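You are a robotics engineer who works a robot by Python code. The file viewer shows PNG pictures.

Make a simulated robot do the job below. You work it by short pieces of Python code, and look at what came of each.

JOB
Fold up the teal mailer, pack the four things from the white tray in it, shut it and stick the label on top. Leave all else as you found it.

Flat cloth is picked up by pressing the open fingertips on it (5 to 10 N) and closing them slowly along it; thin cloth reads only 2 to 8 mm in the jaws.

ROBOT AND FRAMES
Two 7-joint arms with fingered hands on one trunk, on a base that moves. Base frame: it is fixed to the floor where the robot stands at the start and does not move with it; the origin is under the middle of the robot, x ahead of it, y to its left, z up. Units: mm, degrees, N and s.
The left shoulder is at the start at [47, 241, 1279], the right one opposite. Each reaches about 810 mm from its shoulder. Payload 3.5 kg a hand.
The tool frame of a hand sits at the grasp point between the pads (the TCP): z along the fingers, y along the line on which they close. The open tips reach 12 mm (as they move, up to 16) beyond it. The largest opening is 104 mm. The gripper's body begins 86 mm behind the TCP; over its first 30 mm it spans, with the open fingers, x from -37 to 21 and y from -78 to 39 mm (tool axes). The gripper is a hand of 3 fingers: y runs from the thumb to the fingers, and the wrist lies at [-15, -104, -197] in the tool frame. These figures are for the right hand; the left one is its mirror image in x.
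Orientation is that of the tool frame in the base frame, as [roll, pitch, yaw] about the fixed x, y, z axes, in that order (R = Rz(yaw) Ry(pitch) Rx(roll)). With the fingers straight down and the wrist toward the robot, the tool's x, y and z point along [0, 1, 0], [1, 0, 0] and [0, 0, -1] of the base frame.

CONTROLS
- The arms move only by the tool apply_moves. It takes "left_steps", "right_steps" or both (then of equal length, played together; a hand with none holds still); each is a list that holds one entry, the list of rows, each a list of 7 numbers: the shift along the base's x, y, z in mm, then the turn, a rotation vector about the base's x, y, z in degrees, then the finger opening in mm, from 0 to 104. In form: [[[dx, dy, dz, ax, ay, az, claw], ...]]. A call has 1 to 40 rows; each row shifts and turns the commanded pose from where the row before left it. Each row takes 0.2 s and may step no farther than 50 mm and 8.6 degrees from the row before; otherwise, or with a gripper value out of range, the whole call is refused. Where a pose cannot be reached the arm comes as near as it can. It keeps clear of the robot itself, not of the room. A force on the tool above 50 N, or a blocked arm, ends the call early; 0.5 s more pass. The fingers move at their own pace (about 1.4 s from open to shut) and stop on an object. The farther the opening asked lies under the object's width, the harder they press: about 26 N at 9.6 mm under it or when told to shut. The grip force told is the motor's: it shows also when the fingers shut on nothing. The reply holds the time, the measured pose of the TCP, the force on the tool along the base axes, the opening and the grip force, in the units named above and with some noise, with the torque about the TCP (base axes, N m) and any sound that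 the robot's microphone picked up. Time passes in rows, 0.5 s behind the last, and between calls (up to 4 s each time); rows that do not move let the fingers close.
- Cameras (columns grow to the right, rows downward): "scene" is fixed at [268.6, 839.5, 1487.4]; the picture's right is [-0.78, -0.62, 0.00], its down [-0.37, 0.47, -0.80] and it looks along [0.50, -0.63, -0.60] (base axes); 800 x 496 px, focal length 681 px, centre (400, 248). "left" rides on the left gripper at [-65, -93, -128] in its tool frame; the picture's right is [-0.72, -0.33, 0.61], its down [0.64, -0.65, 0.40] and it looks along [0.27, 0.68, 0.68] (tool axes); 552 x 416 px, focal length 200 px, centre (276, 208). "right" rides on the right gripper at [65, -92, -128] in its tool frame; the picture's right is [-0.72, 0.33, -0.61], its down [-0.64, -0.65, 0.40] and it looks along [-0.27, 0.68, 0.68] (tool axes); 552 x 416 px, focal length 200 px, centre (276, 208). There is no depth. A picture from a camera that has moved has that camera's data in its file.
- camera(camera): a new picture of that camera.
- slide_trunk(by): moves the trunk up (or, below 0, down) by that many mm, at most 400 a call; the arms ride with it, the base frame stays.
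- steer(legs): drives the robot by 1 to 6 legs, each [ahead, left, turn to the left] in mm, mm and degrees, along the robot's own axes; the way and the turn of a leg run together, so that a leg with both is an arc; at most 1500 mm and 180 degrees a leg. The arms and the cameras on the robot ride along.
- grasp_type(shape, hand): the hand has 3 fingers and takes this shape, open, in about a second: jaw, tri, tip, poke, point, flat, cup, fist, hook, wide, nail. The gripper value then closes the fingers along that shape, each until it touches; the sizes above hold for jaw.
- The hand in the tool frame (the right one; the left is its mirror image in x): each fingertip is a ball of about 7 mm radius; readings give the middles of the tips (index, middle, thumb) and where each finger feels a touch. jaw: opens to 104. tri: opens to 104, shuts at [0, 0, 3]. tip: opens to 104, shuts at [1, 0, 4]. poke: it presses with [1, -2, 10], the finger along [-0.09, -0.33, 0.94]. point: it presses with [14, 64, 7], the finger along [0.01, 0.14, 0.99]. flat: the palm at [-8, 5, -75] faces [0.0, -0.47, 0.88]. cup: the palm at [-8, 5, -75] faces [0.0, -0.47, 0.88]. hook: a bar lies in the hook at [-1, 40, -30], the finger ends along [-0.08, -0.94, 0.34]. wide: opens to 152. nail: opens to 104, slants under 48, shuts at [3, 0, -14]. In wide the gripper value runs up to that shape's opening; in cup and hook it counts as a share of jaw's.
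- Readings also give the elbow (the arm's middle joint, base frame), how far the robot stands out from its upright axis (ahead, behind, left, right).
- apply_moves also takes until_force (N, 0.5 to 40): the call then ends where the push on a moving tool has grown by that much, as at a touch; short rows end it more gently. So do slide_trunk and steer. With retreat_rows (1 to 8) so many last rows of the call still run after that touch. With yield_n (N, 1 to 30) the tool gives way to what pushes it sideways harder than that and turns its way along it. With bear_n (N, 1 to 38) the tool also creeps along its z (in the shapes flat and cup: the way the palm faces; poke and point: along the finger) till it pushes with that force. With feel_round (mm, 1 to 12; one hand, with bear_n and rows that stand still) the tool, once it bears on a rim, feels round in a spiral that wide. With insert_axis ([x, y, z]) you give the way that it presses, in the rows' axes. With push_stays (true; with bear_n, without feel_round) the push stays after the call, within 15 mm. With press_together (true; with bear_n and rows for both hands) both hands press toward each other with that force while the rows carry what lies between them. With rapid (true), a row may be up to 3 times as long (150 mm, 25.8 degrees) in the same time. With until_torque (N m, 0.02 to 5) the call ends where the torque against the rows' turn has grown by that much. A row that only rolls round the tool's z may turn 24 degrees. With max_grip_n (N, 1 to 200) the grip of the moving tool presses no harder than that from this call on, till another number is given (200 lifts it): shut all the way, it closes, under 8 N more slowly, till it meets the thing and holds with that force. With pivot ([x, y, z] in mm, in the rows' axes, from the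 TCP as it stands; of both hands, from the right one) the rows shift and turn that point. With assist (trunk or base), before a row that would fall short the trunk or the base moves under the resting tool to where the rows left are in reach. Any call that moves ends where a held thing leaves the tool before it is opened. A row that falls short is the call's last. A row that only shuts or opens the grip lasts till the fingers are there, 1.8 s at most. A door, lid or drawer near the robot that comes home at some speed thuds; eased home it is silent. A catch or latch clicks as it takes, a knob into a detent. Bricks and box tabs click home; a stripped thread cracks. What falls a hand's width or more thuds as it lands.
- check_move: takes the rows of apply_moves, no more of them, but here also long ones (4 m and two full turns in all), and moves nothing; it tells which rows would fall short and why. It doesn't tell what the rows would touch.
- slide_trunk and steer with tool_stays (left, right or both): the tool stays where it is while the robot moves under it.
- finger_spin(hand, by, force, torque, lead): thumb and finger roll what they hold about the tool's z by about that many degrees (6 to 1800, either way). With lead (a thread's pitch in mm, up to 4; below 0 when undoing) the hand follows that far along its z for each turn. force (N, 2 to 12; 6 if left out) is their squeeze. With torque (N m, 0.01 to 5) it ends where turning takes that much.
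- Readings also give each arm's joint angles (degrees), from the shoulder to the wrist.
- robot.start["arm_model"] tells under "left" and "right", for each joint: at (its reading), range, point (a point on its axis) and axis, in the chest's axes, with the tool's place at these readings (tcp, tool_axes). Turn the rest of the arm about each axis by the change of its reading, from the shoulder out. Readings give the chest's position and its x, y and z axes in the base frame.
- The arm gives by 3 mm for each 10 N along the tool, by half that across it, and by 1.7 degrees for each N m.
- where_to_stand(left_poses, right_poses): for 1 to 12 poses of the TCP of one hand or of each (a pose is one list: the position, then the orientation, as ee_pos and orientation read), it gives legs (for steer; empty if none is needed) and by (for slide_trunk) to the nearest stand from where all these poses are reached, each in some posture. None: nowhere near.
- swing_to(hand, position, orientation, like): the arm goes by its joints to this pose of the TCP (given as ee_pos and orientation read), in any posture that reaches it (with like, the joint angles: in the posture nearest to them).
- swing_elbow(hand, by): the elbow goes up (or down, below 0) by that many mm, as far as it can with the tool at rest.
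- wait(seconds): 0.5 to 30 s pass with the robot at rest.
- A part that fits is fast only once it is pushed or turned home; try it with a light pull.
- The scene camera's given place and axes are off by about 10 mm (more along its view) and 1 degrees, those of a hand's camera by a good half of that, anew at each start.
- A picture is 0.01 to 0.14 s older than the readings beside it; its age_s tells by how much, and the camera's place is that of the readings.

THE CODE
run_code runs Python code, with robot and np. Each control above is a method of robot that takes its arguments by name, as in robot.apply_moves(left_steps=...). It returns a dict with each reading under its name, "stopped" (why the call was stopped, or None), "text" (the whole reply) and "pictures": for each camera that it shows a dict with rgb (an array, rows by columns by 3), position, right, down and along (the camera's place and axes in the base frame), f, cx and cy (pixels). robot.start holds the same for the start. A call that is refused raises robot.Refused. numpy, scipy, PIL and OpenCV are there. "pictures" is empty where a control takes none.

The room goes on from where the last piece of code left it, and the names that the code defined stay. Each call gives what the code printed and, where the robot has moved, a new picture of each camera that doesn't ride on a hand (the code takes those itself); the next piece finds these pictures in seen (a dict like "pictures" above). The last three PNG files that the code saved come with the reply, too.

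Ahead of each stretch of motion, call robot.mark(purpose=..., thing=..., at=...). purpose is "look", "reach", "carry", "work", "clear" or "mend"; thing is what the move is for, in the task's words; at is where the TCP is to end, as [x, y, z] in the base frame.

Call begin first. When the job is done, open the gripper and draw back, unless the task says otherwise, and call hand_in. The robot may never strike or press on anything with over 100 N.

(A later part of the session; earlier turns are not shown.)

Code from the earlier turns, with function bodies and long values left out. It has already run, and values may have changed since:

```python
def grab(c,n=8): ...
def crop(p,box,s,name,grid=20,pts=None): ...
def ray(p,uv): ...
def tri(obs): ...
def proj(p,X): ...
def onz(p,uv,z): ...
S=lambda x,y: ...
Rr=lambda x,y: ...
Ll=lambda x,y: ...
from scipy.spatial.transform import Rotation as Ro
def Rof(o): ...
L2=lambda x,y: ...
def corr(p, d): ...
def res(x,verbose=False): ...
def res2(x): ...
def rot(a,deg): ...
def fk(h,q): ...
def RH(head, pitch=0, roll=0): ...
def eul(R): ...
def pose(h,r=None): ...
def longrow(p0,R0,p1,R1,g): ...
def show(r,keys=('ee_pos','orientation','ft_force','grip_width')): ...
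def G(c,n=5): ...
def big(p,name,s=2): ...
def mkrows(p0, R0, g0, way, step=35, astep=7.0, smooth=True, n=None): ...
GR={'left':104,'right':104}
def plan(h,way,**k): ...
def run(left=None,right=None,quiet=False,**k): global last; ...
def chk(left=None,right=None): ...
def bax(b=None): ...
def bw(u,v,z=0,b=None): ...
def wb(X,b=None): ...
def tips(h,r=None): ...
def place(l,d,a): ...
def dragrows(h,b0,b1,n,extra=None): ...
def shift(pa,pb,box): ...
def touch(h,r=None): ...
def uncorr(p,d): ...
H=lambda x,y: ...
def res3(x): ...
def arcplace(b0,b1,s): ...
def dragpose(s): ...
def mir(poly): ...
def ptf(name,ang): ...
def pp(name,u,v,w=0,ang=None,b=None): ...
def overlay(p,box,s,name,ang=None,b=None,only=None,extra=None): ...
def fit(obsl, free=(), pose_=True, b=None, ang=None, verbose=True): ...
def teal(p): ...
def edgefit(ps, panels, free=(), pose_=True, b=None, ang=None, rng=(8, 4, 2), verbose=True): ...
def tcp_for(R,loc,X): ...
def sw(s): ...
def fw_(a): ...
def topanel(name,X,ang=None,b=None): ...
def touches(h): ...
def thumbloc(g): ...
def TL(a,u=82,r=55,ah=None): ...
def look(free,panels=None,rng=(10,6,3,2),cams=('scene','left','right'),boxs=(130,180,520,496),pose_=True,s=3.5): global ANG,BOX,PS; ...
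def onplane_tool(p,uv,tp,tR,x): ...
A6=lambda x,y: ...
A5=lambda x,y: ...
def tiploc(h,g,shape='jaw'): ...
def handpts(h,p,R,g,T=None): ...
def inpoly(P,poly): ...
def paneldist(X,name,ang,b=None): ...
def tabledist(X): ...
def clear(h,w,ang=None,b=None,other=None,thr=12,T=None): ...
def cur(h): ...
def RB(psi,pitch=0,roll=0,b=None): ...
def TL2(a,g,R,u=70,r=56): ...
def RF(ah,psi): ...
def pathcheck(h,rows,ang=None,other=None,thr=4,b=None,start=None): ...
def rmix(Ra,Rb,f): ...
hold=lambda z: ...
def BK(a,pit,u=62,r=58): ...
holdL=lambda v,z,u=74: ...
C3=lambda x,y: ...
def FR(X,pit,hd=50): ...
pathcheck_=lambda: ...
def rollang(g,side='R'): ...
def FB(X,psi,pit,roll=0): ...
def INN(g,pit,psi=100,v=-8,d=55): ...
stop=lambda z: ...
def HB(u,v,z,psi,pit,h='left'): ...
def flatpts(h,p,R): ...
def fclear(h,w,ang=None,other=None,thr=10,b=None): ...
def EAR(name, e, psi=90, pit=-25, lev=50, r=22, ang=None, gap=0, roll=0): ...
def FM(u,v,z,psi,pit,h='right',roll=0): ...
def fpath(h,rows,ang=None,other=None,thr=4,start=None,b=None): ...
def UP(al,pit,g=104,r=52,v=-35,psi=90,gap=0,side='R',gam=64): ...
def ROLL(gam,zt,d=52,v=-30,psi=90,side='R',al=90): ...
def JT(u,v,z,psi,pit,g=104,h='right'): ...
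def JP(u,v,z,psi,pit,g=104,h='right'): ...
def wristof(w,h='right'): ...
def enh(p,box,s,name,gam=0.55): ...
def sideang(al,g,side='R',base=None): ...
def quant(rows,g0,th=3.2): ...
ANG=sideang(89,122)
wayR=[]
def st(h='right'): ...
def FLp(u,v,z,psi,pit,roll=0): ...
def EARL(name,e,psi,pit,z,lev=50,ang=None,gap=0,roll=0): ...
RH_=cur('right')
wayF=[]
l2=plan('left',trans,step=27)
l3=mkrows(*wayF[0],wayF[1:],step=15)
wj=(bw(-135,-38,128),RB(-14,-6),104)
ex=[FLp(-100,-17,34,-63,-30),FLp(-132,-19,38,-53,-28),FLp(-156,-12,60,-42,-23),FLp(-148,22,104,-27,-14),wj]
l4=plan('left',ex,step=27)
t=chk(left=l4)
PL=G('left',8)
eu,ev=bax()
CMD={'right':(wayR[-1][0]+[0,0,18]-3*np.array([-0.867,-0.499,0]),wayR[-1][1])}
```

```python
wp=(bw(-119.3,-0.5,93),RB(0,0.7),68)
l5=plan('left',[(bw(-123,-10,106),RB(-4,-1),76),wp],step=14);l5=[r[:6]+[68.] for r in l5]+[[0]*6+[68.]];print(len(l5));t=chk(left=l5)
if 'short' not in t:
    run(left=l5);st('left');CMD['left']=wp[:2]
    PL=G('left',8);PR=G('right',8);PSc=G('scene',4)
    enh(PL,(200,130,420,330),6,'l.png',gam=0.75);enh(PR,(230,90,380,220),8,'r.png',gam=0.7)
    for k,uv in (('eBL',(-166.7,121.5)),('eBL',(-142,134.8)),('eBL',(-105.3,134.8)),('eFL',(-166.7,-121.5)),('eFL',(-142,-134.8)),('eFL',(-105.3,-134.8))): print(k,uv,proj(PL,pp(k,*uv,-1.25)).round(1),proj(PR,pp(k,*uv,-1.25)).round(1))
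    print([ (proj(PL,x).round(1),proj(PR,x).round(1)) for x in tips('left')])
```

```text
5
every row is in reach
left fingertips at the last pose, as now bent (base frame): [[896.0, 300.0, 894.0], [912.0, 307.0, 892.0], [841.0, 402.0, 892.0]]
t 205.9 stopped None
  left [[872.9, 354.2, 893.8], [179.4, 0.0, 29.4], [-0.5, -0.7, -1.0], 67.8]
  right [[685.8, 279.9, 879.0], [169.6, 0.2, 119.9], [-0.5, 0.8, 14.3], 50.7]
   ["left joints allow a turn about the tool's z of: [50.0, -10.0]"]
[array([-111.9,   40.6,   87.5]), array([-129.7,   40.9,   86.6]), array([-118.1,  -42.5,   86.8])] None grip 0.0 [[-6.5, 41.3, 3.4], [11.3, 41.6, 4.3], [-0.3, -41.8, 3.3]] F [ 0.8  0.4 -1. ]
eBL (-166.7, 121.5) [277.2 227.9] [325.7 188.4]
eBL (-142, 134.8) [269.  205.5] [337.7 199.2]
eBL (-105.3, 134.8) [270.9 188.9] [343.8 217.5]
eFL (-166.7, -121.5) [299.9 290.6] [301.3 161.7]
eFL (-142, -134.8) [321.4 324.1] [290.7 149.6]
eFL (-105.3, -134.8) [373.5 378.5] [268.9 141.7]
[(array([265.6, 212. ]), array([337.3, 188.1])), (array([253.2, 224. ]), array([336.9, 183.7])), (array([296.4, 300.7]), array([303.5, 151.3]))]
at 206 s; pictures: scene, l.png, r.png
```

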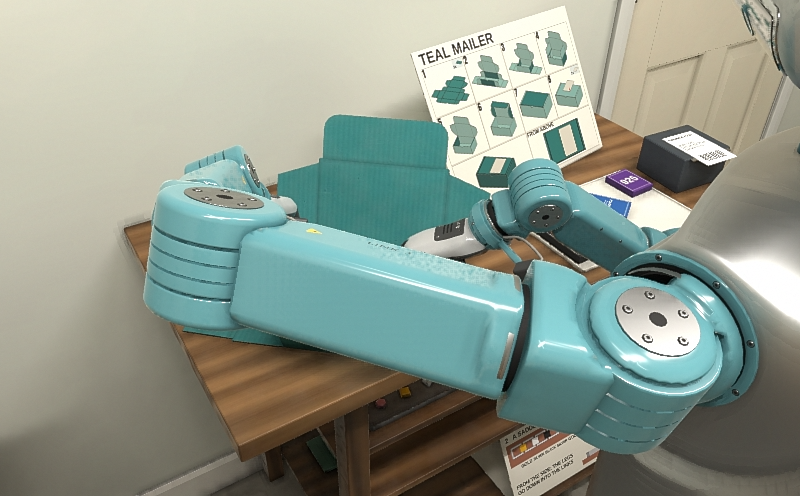

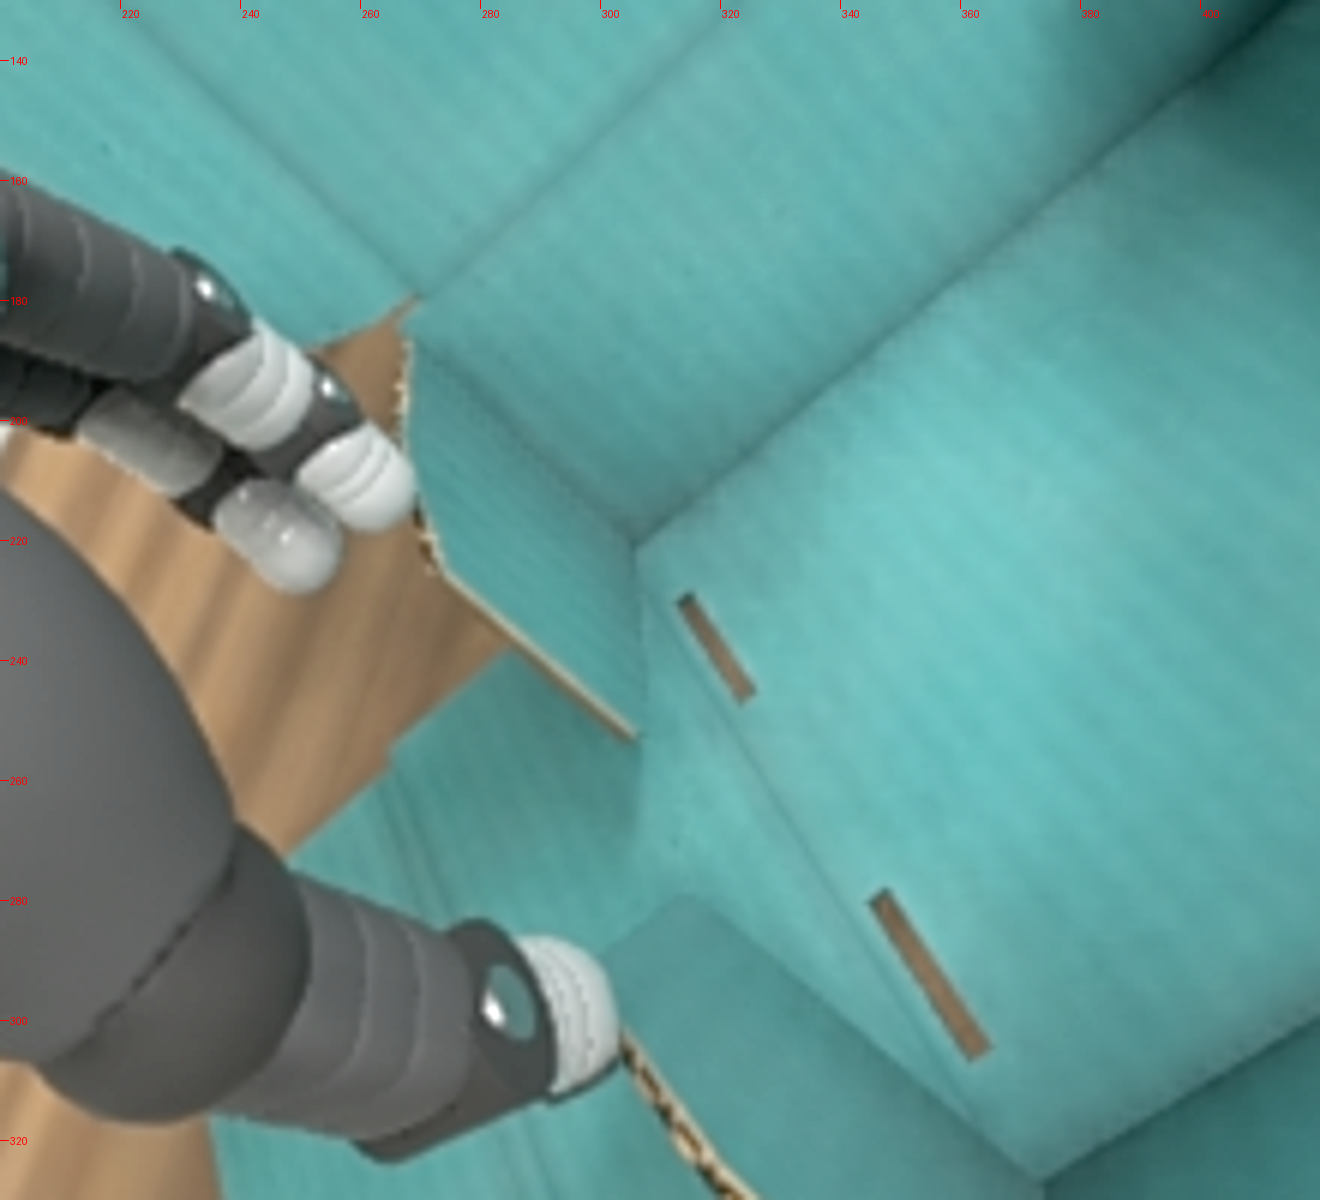

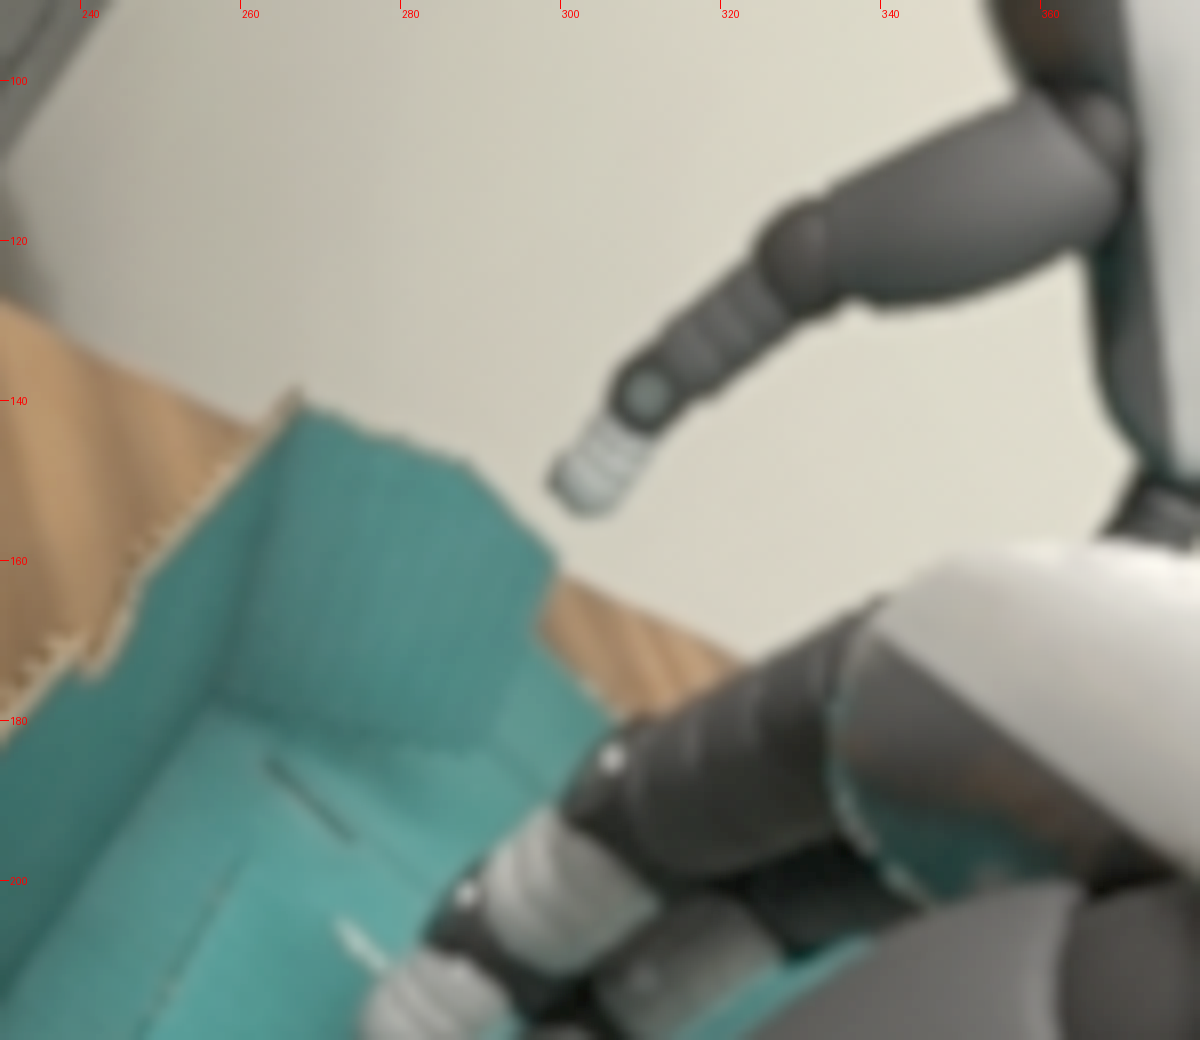

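```python
d=-1.3*eu
robot.mark(purpose='work',thing='left ears of the mailer, pressed down to pull the walls upright',at=[float(x) for x in bw(-119,0,72)])
run(left=[[float(d[0]),float(d[1]),-3,0,0,0,68.],[0,0,-3,0,0,0,68.],[0,0,-3,0,0,0,68.],[0,0,-2,0,0,0,68.]],until_force=4);st('left');st()
PL=G('left',8);PR=G('right',8)
enh(PL,(200,130,420,330),6,'l.png',gam=0.75);enh(PR,(230,90,380,220),8,'r.png',gam=0.7)
```

```text
t 207.4 stopped stopped in row 4 (left hand): the force on the tool changed by as much as was asked; the commanded pose now lies on the row's line, as far along as the tool got
  left [[875.3, 354.3, 888.6], [179.5, 0.0, 29.3], [-0.2, 0.9, 2.8], 67.1]
  right [[686.6, 280.9, 881.9], [169.2, 0.3, 120.1], [-0.9, 0.8, 4.9], 49.7]
   ["left joints allow a turn about the tool's z of: [50.0, -10.0]", "stopped in row 4 (left hand): the force on the tool changed by as much as was asked; the commanded pose now lies on the row's line, as far along as the tool got"]
[array([-114. ,   41.7,   82.3]), array([-131.8,   42.1,   81.4]), array([-120.4,  -41.4,   81.6])] [None, None, [-3.3, -46.6, 11.1]] grip 0.0 [[-6.5, 41.3, 3.4], [11.3, 41.6, 4.3], [-0.3, -41.8, 3.3]] F [-0.3 -0.9  2.8]
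[array([ 48.2, -34.6,  81.6]), array([ 47.4, -18. ,  80.3]), array([111.6, -27.7,  68.9])] [None, [-8.9, 30.8, 13.4], None] grip 0.1 [[5.8, 31.7, 3.0], [-10.8, 32.1, 4.5], [-0.3, -33.0, 3.6]] F [ 0.4 -1.1  4.9]
at 207 s; pictures: scene, l.png, r.png
```

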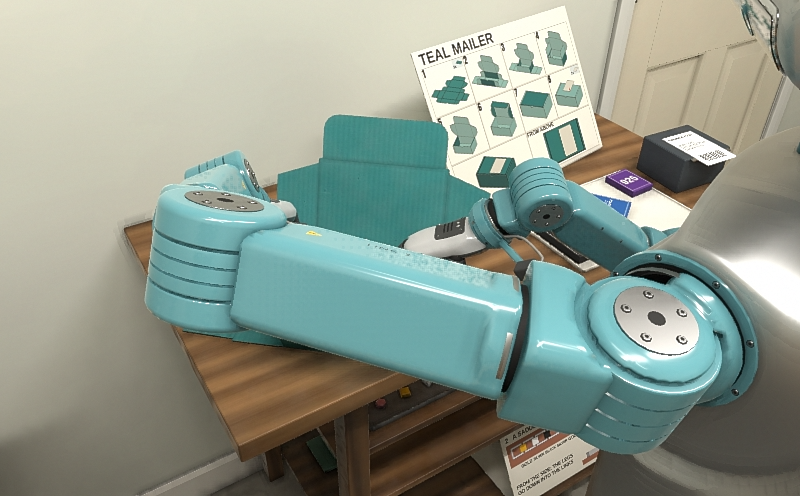

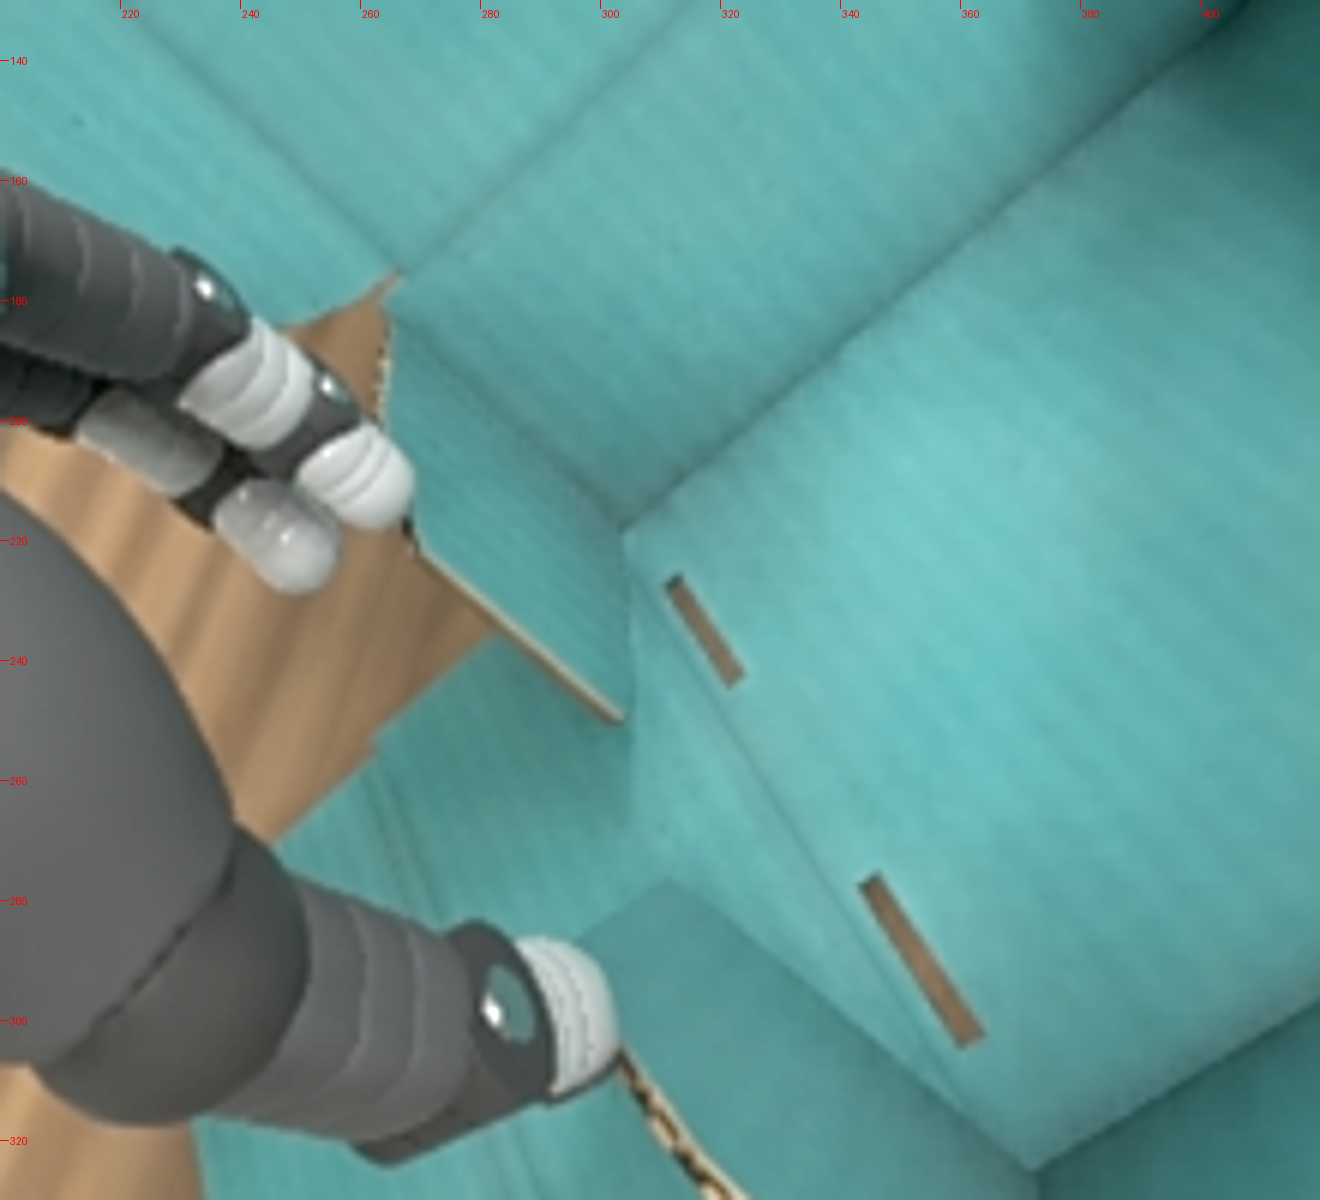

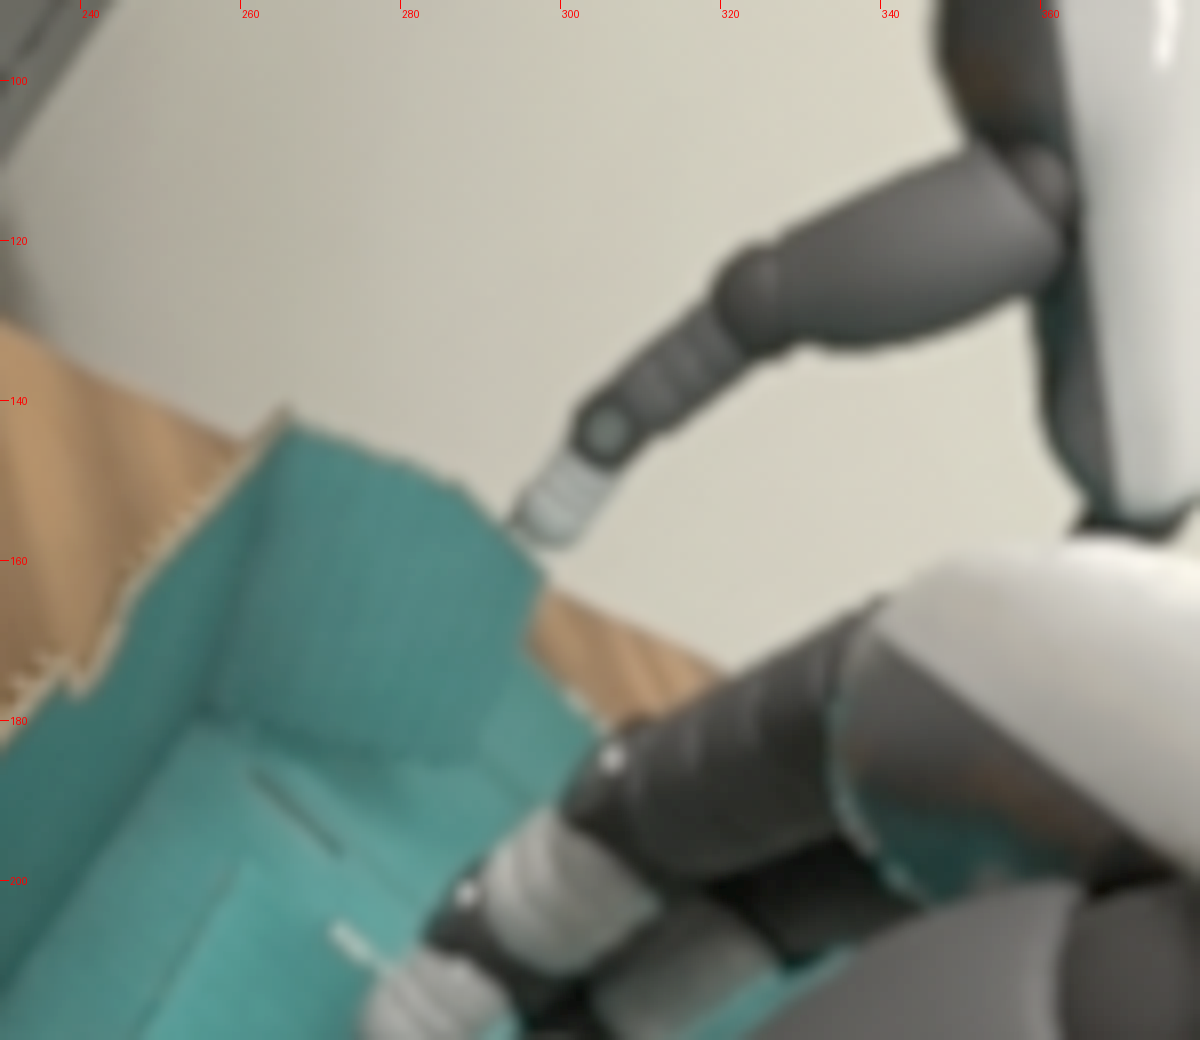

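```python
d=2.2*eu
run(left=[[0,0,1.5,0,0,0,68.],[float(d[0]),float(d[1]),0,0,0,0,68.],[0,0,-4,0,0,0,68.]],quiet=True);st('left');st()
```

```text
[array([-111.9,   41.1,   81.6]), array([-129.7,   41.5,   80.7]), array([-119.3,  -43.2,   80.7])] [None, None, [-1.1, -48.1, 11.1]] grip 0.0 [[-6.5, 41.3, 3.4], [11.3, 41.6, 4.3], [0.7, -43.0, 3.5]] F [0.2 0.7 3.5]
[array([ 48.4, -34. ,  81. ]), array([ 47.3, -17.1,  80.4]), array([111.8, -27.2,  68.5])] [None, [-9.3, 30.9, 12.4], None] grip 0.1 [[5.8, 31.7, 3.0], [-11.2, 32.5, 3.8], [-0.3, -33.0, 3.6]] F [ 0.4 -1.7  3.4]
at 208 s; pictures: scene
```

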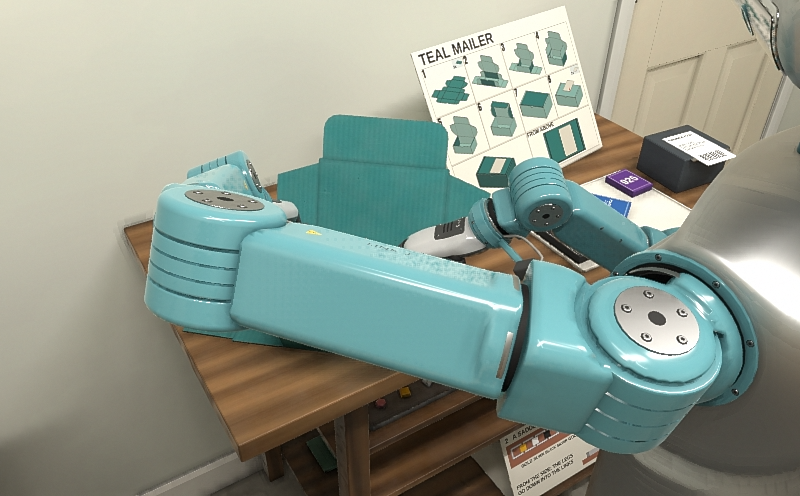

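```python
rv=(-1.6*eu)  # pitch down about the box's u axis
rl=[[0,0,-2.2,float(rv[0]),float(rv[1]),0,68.]]
print(eul(Ro.from_rotvec(rl[0][3:6],degrees=True).as_matrix()@pose('left')[1]),eul(RB(0,-1)))
run(left=rl+[[0]*6+[68.]],quiet=True);st('left')
if touch('left') and touch('left')[0] is not None and touch('left')[2] is not None:
    wr=[JT(117,-28,62,90,25,50.6),JT(121,-28,59,90,47,50.6)]
    rr=plan('right',wr,step=10,astep=6.5);rr=[r[:6]+[GR['right']] for r in rr];print(len(rr));t=chk(right=rr)
    if 'short' not in t:
        robot.mark(purpose='mend',thing='right inner wall of the mailer, let up off the ears',at=[float(x) for x in wr[-1][0]])
        run(right=rr);st();st('left')
PL=G('left',4);PR=G('right',4)
enh(PL,(160,0,552,416),2.8,'l.png',gam=0.75);enh(PR,(120,90,420,416),3.4,'r.png',gam=0.7)
```

```text
[-178.9, 0.0, 29.3] [-179.0, 0.0, 29.43]
[array([-112.4,   41.2,   80.8]), array([-130.2,   41.5,   79.9]), array([-118.9,  -42.4,   82.1])] [[-4.7, 43.2, 11.0], None, None] grip 0.0 [[-6.5, 41.3, 3.4], [11.3, 41.6, 4.3], [-0.1, -42.3, 3.1]] F [-0.4 -0.3  5.5]
at 209 s; pictures: scene, l.png, r.png
```

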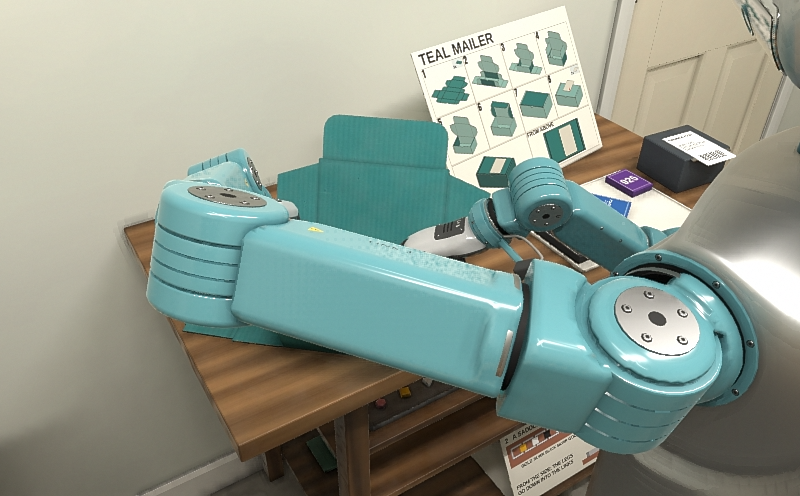

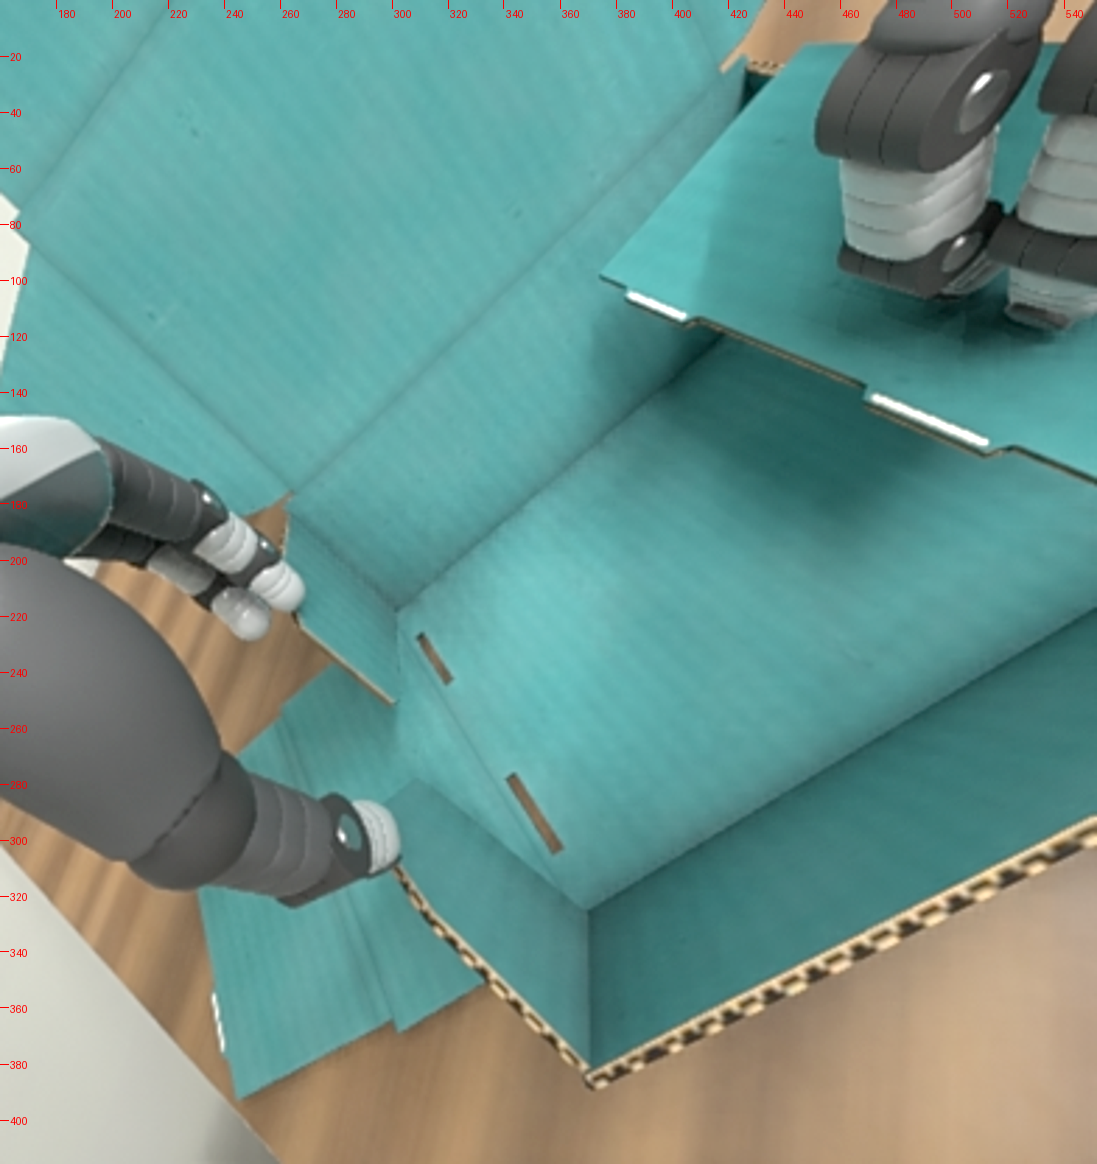

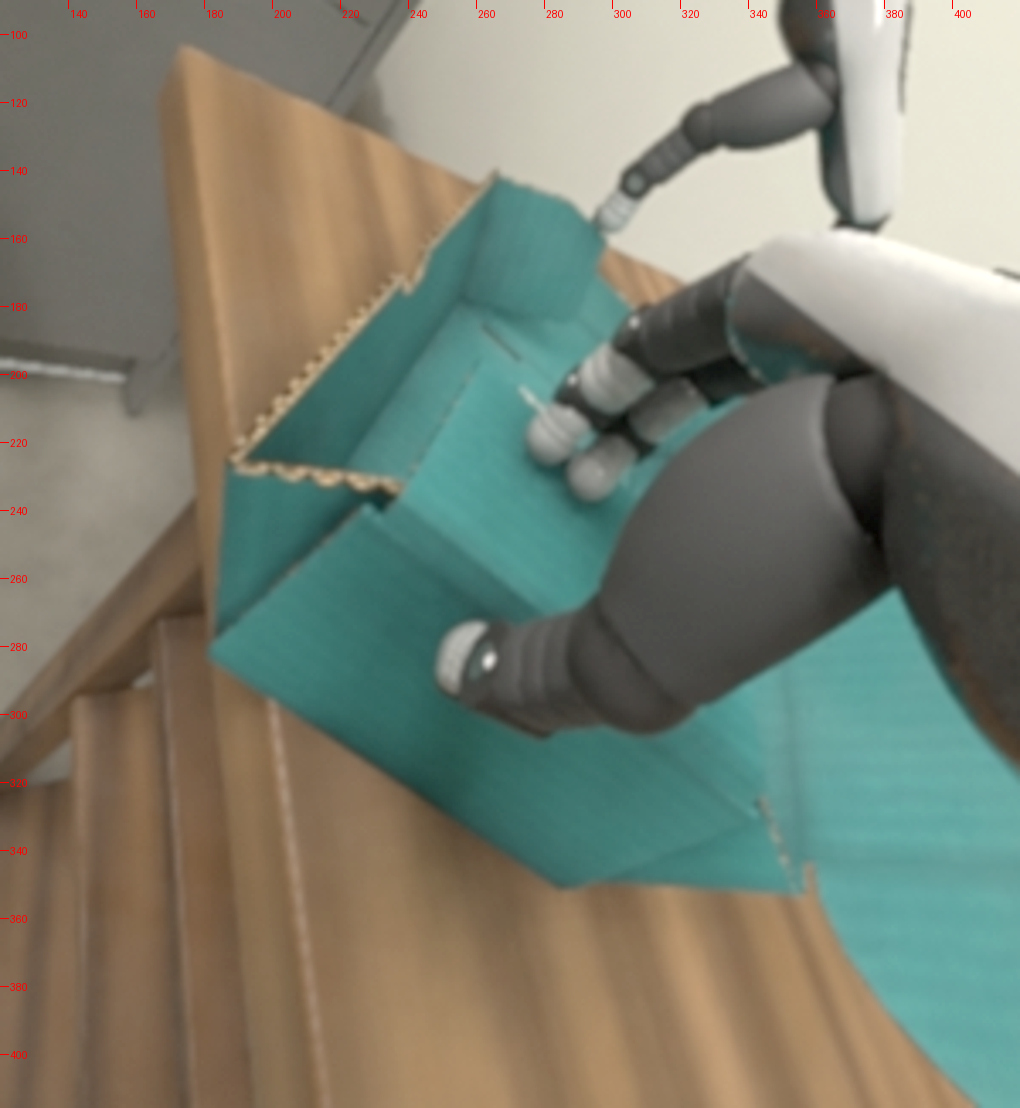

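```python
wr=[JT(117,-28,62,90,25,50.6),JT(121,-28,59,90,47,50.6)]
rr=plan('right',wr,step=10,astep=6.5);rr=[r[:6]+[GR['right']] for r in rr];print(len(rr))
rl=[[0,0,-1.6,0,0,0,68.],[0,0,0,0,0,0,68.],[0,0,-0.6,0,0,0,68.]]
t=chk(left=rl,right=rr)
if 'short' not in t:
    robot.mark(purpose='mend',thing='right inner wall of the mailer, let up off the ears',at=[float(x) for x in wr[-1][0]])
    run(left=rl,right=rr);st();st('left')
PL=G('left',4);PR=G('right',4)
enh(PL,(160,0,552,416),2.8,'l.png',gam=0.75);enh(PR,(120,90,420,416),3.4,'r.png',gam=0.7)
```

```text
6
every row is in reach
left fingertips at the last pose, as now bent (base frame): [[887.0, 315.0, 878.0], [902.0, 323.0, 878.0], [851.0, 391.0, 881.0]]
right fingertips at the last pose, as now bent (base frame): [[686.0, 286.0, 907.0], [695.0, 272.0, 907.0], [650.0, 259.0, 859.0]]
t 211.4 stopped None
  left [[873.9, 354.5, 885.1], [-179.3, 0.1, 29.4], [0.6, 1.0, 6.6], 53.8]
  right [[667.4, 269.3, 885.7], [133.2, 0.0, 119.5], [-2.1, -0.9, -0.6], 51.0]
   ["left joints allow a turn about the tool's z of: [50.0, -10.0]", "right joints allow a turn about the tool's z of: [20.0, -160.0]"]
[array([ 78.4, -33.4, 104.5]), array([ 77.1, -17.1, 102.6]), array([122.2, -27.4,  55.9])] [None, None, [0.3, -28.5, 8.2]] grip 0.1 [[5.6, 32.5, 2.3], [-10.7, 32.0, 4.5], [-0.3, -33.0, 3.6]] F [ 2.3 -0.2 -0.6]
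[array([-114.3,   32.4,   77.8]), array([-130.2,   38.3,   77.3]), array([-119.9,  -32.5,   77.9])] [[-3.7, 34.8, 11.4], None, [-0.7, -36.6, 11.4]] grip 2.4 [[-5.1, 32.9, 3.6], [10.8, 38.8, 4.0], [0.4, -32.0, 4.3]] F [-1.  -0.6  6.6]
at 212 s; pictures: scene, l.png, r.png
```

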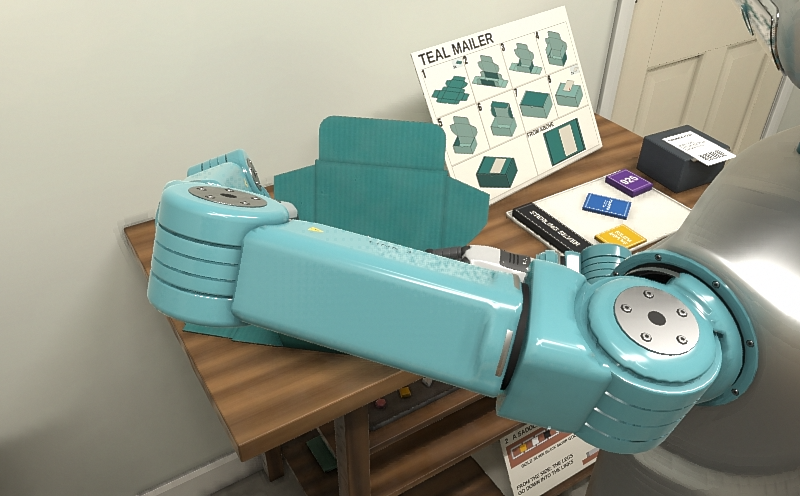

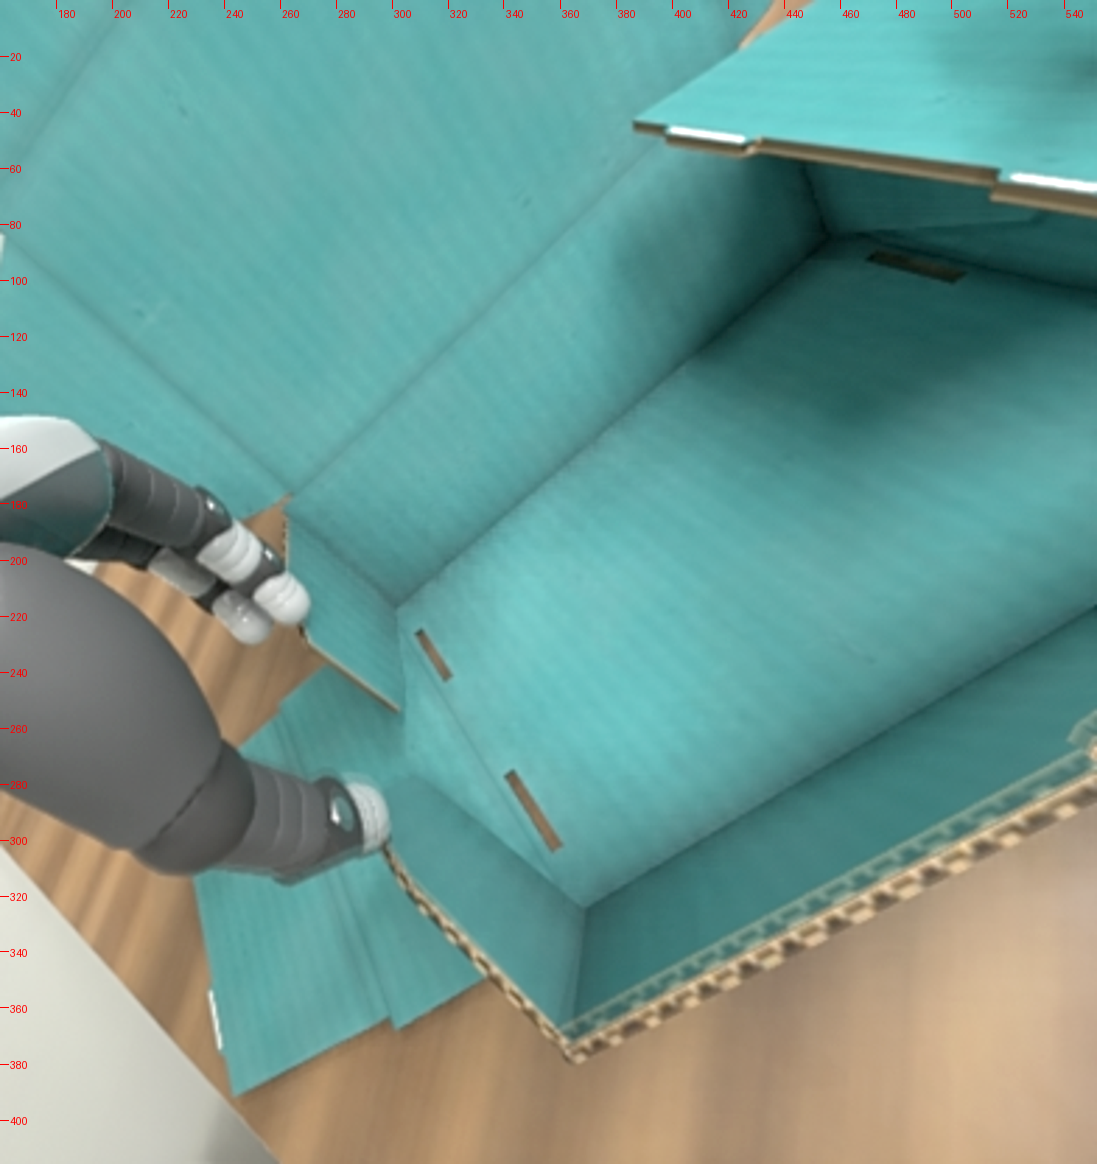

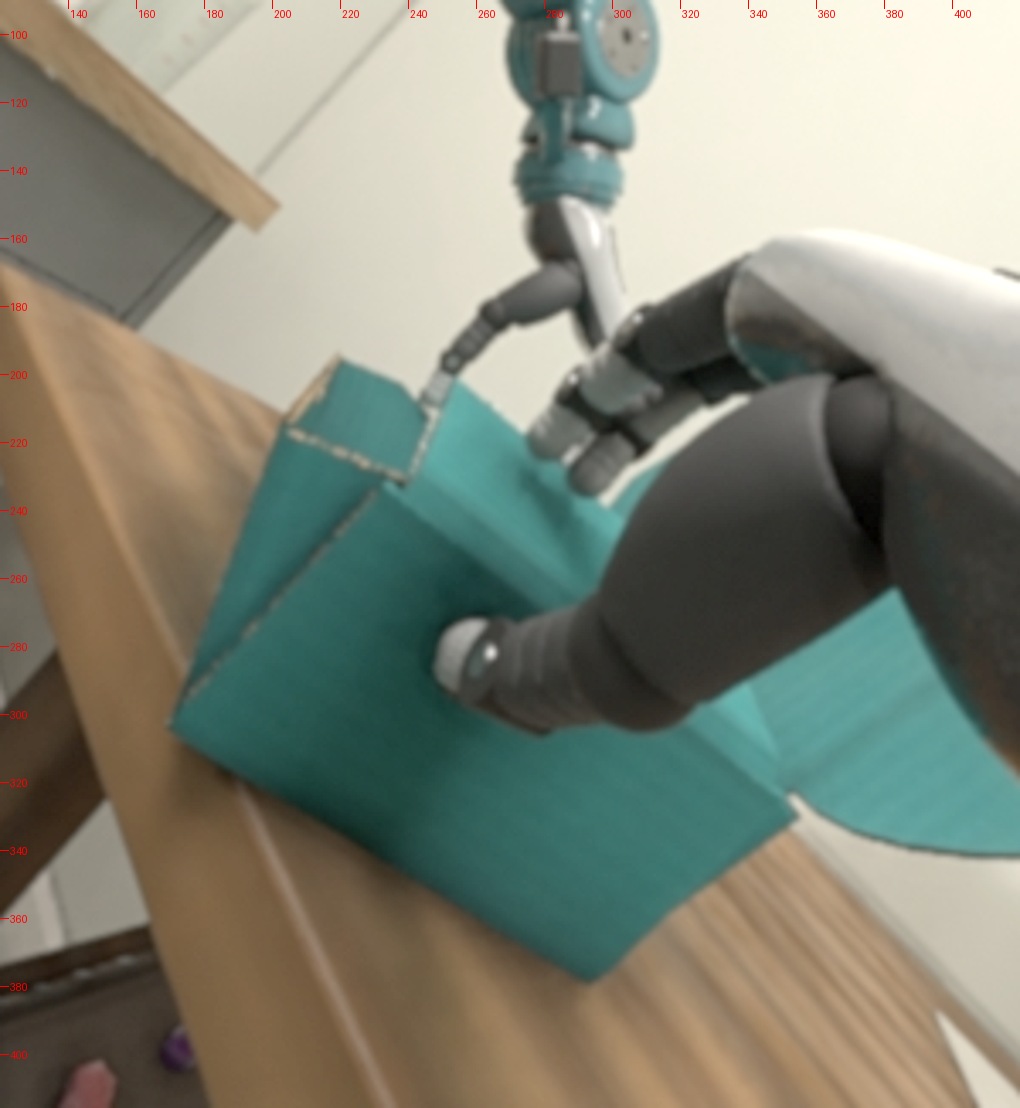

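```python
r_=robot.camera(camera='left');print([k for k in r_.keys()][:12])
if 'left_ee_pos' in r_: last=r_;show(last);st('left');st()
ANG.update(front=77,back=77,oR=85,sR=30,iR=45,eFR=90,eBR=90)
look(['front','back','eBL','eFL','oR','iR'],rng=(12,8,4,2))
```

```text
['stopped', 'text', 'taken', 'pictures']
edgefit [771.7 295.5 803.3] -60.43 {'front': np.float64(71.8), 'back': np.float64(72.4), 'eBL': np.float64(78.0), 'eFL': np.float64(70.1), 'oR': np.float64(84.6), 'iR': np.float64(48.4)} n [137, 130, 186] med 0.71
at 212 s; pictures: a.png, l.png, r.png
```

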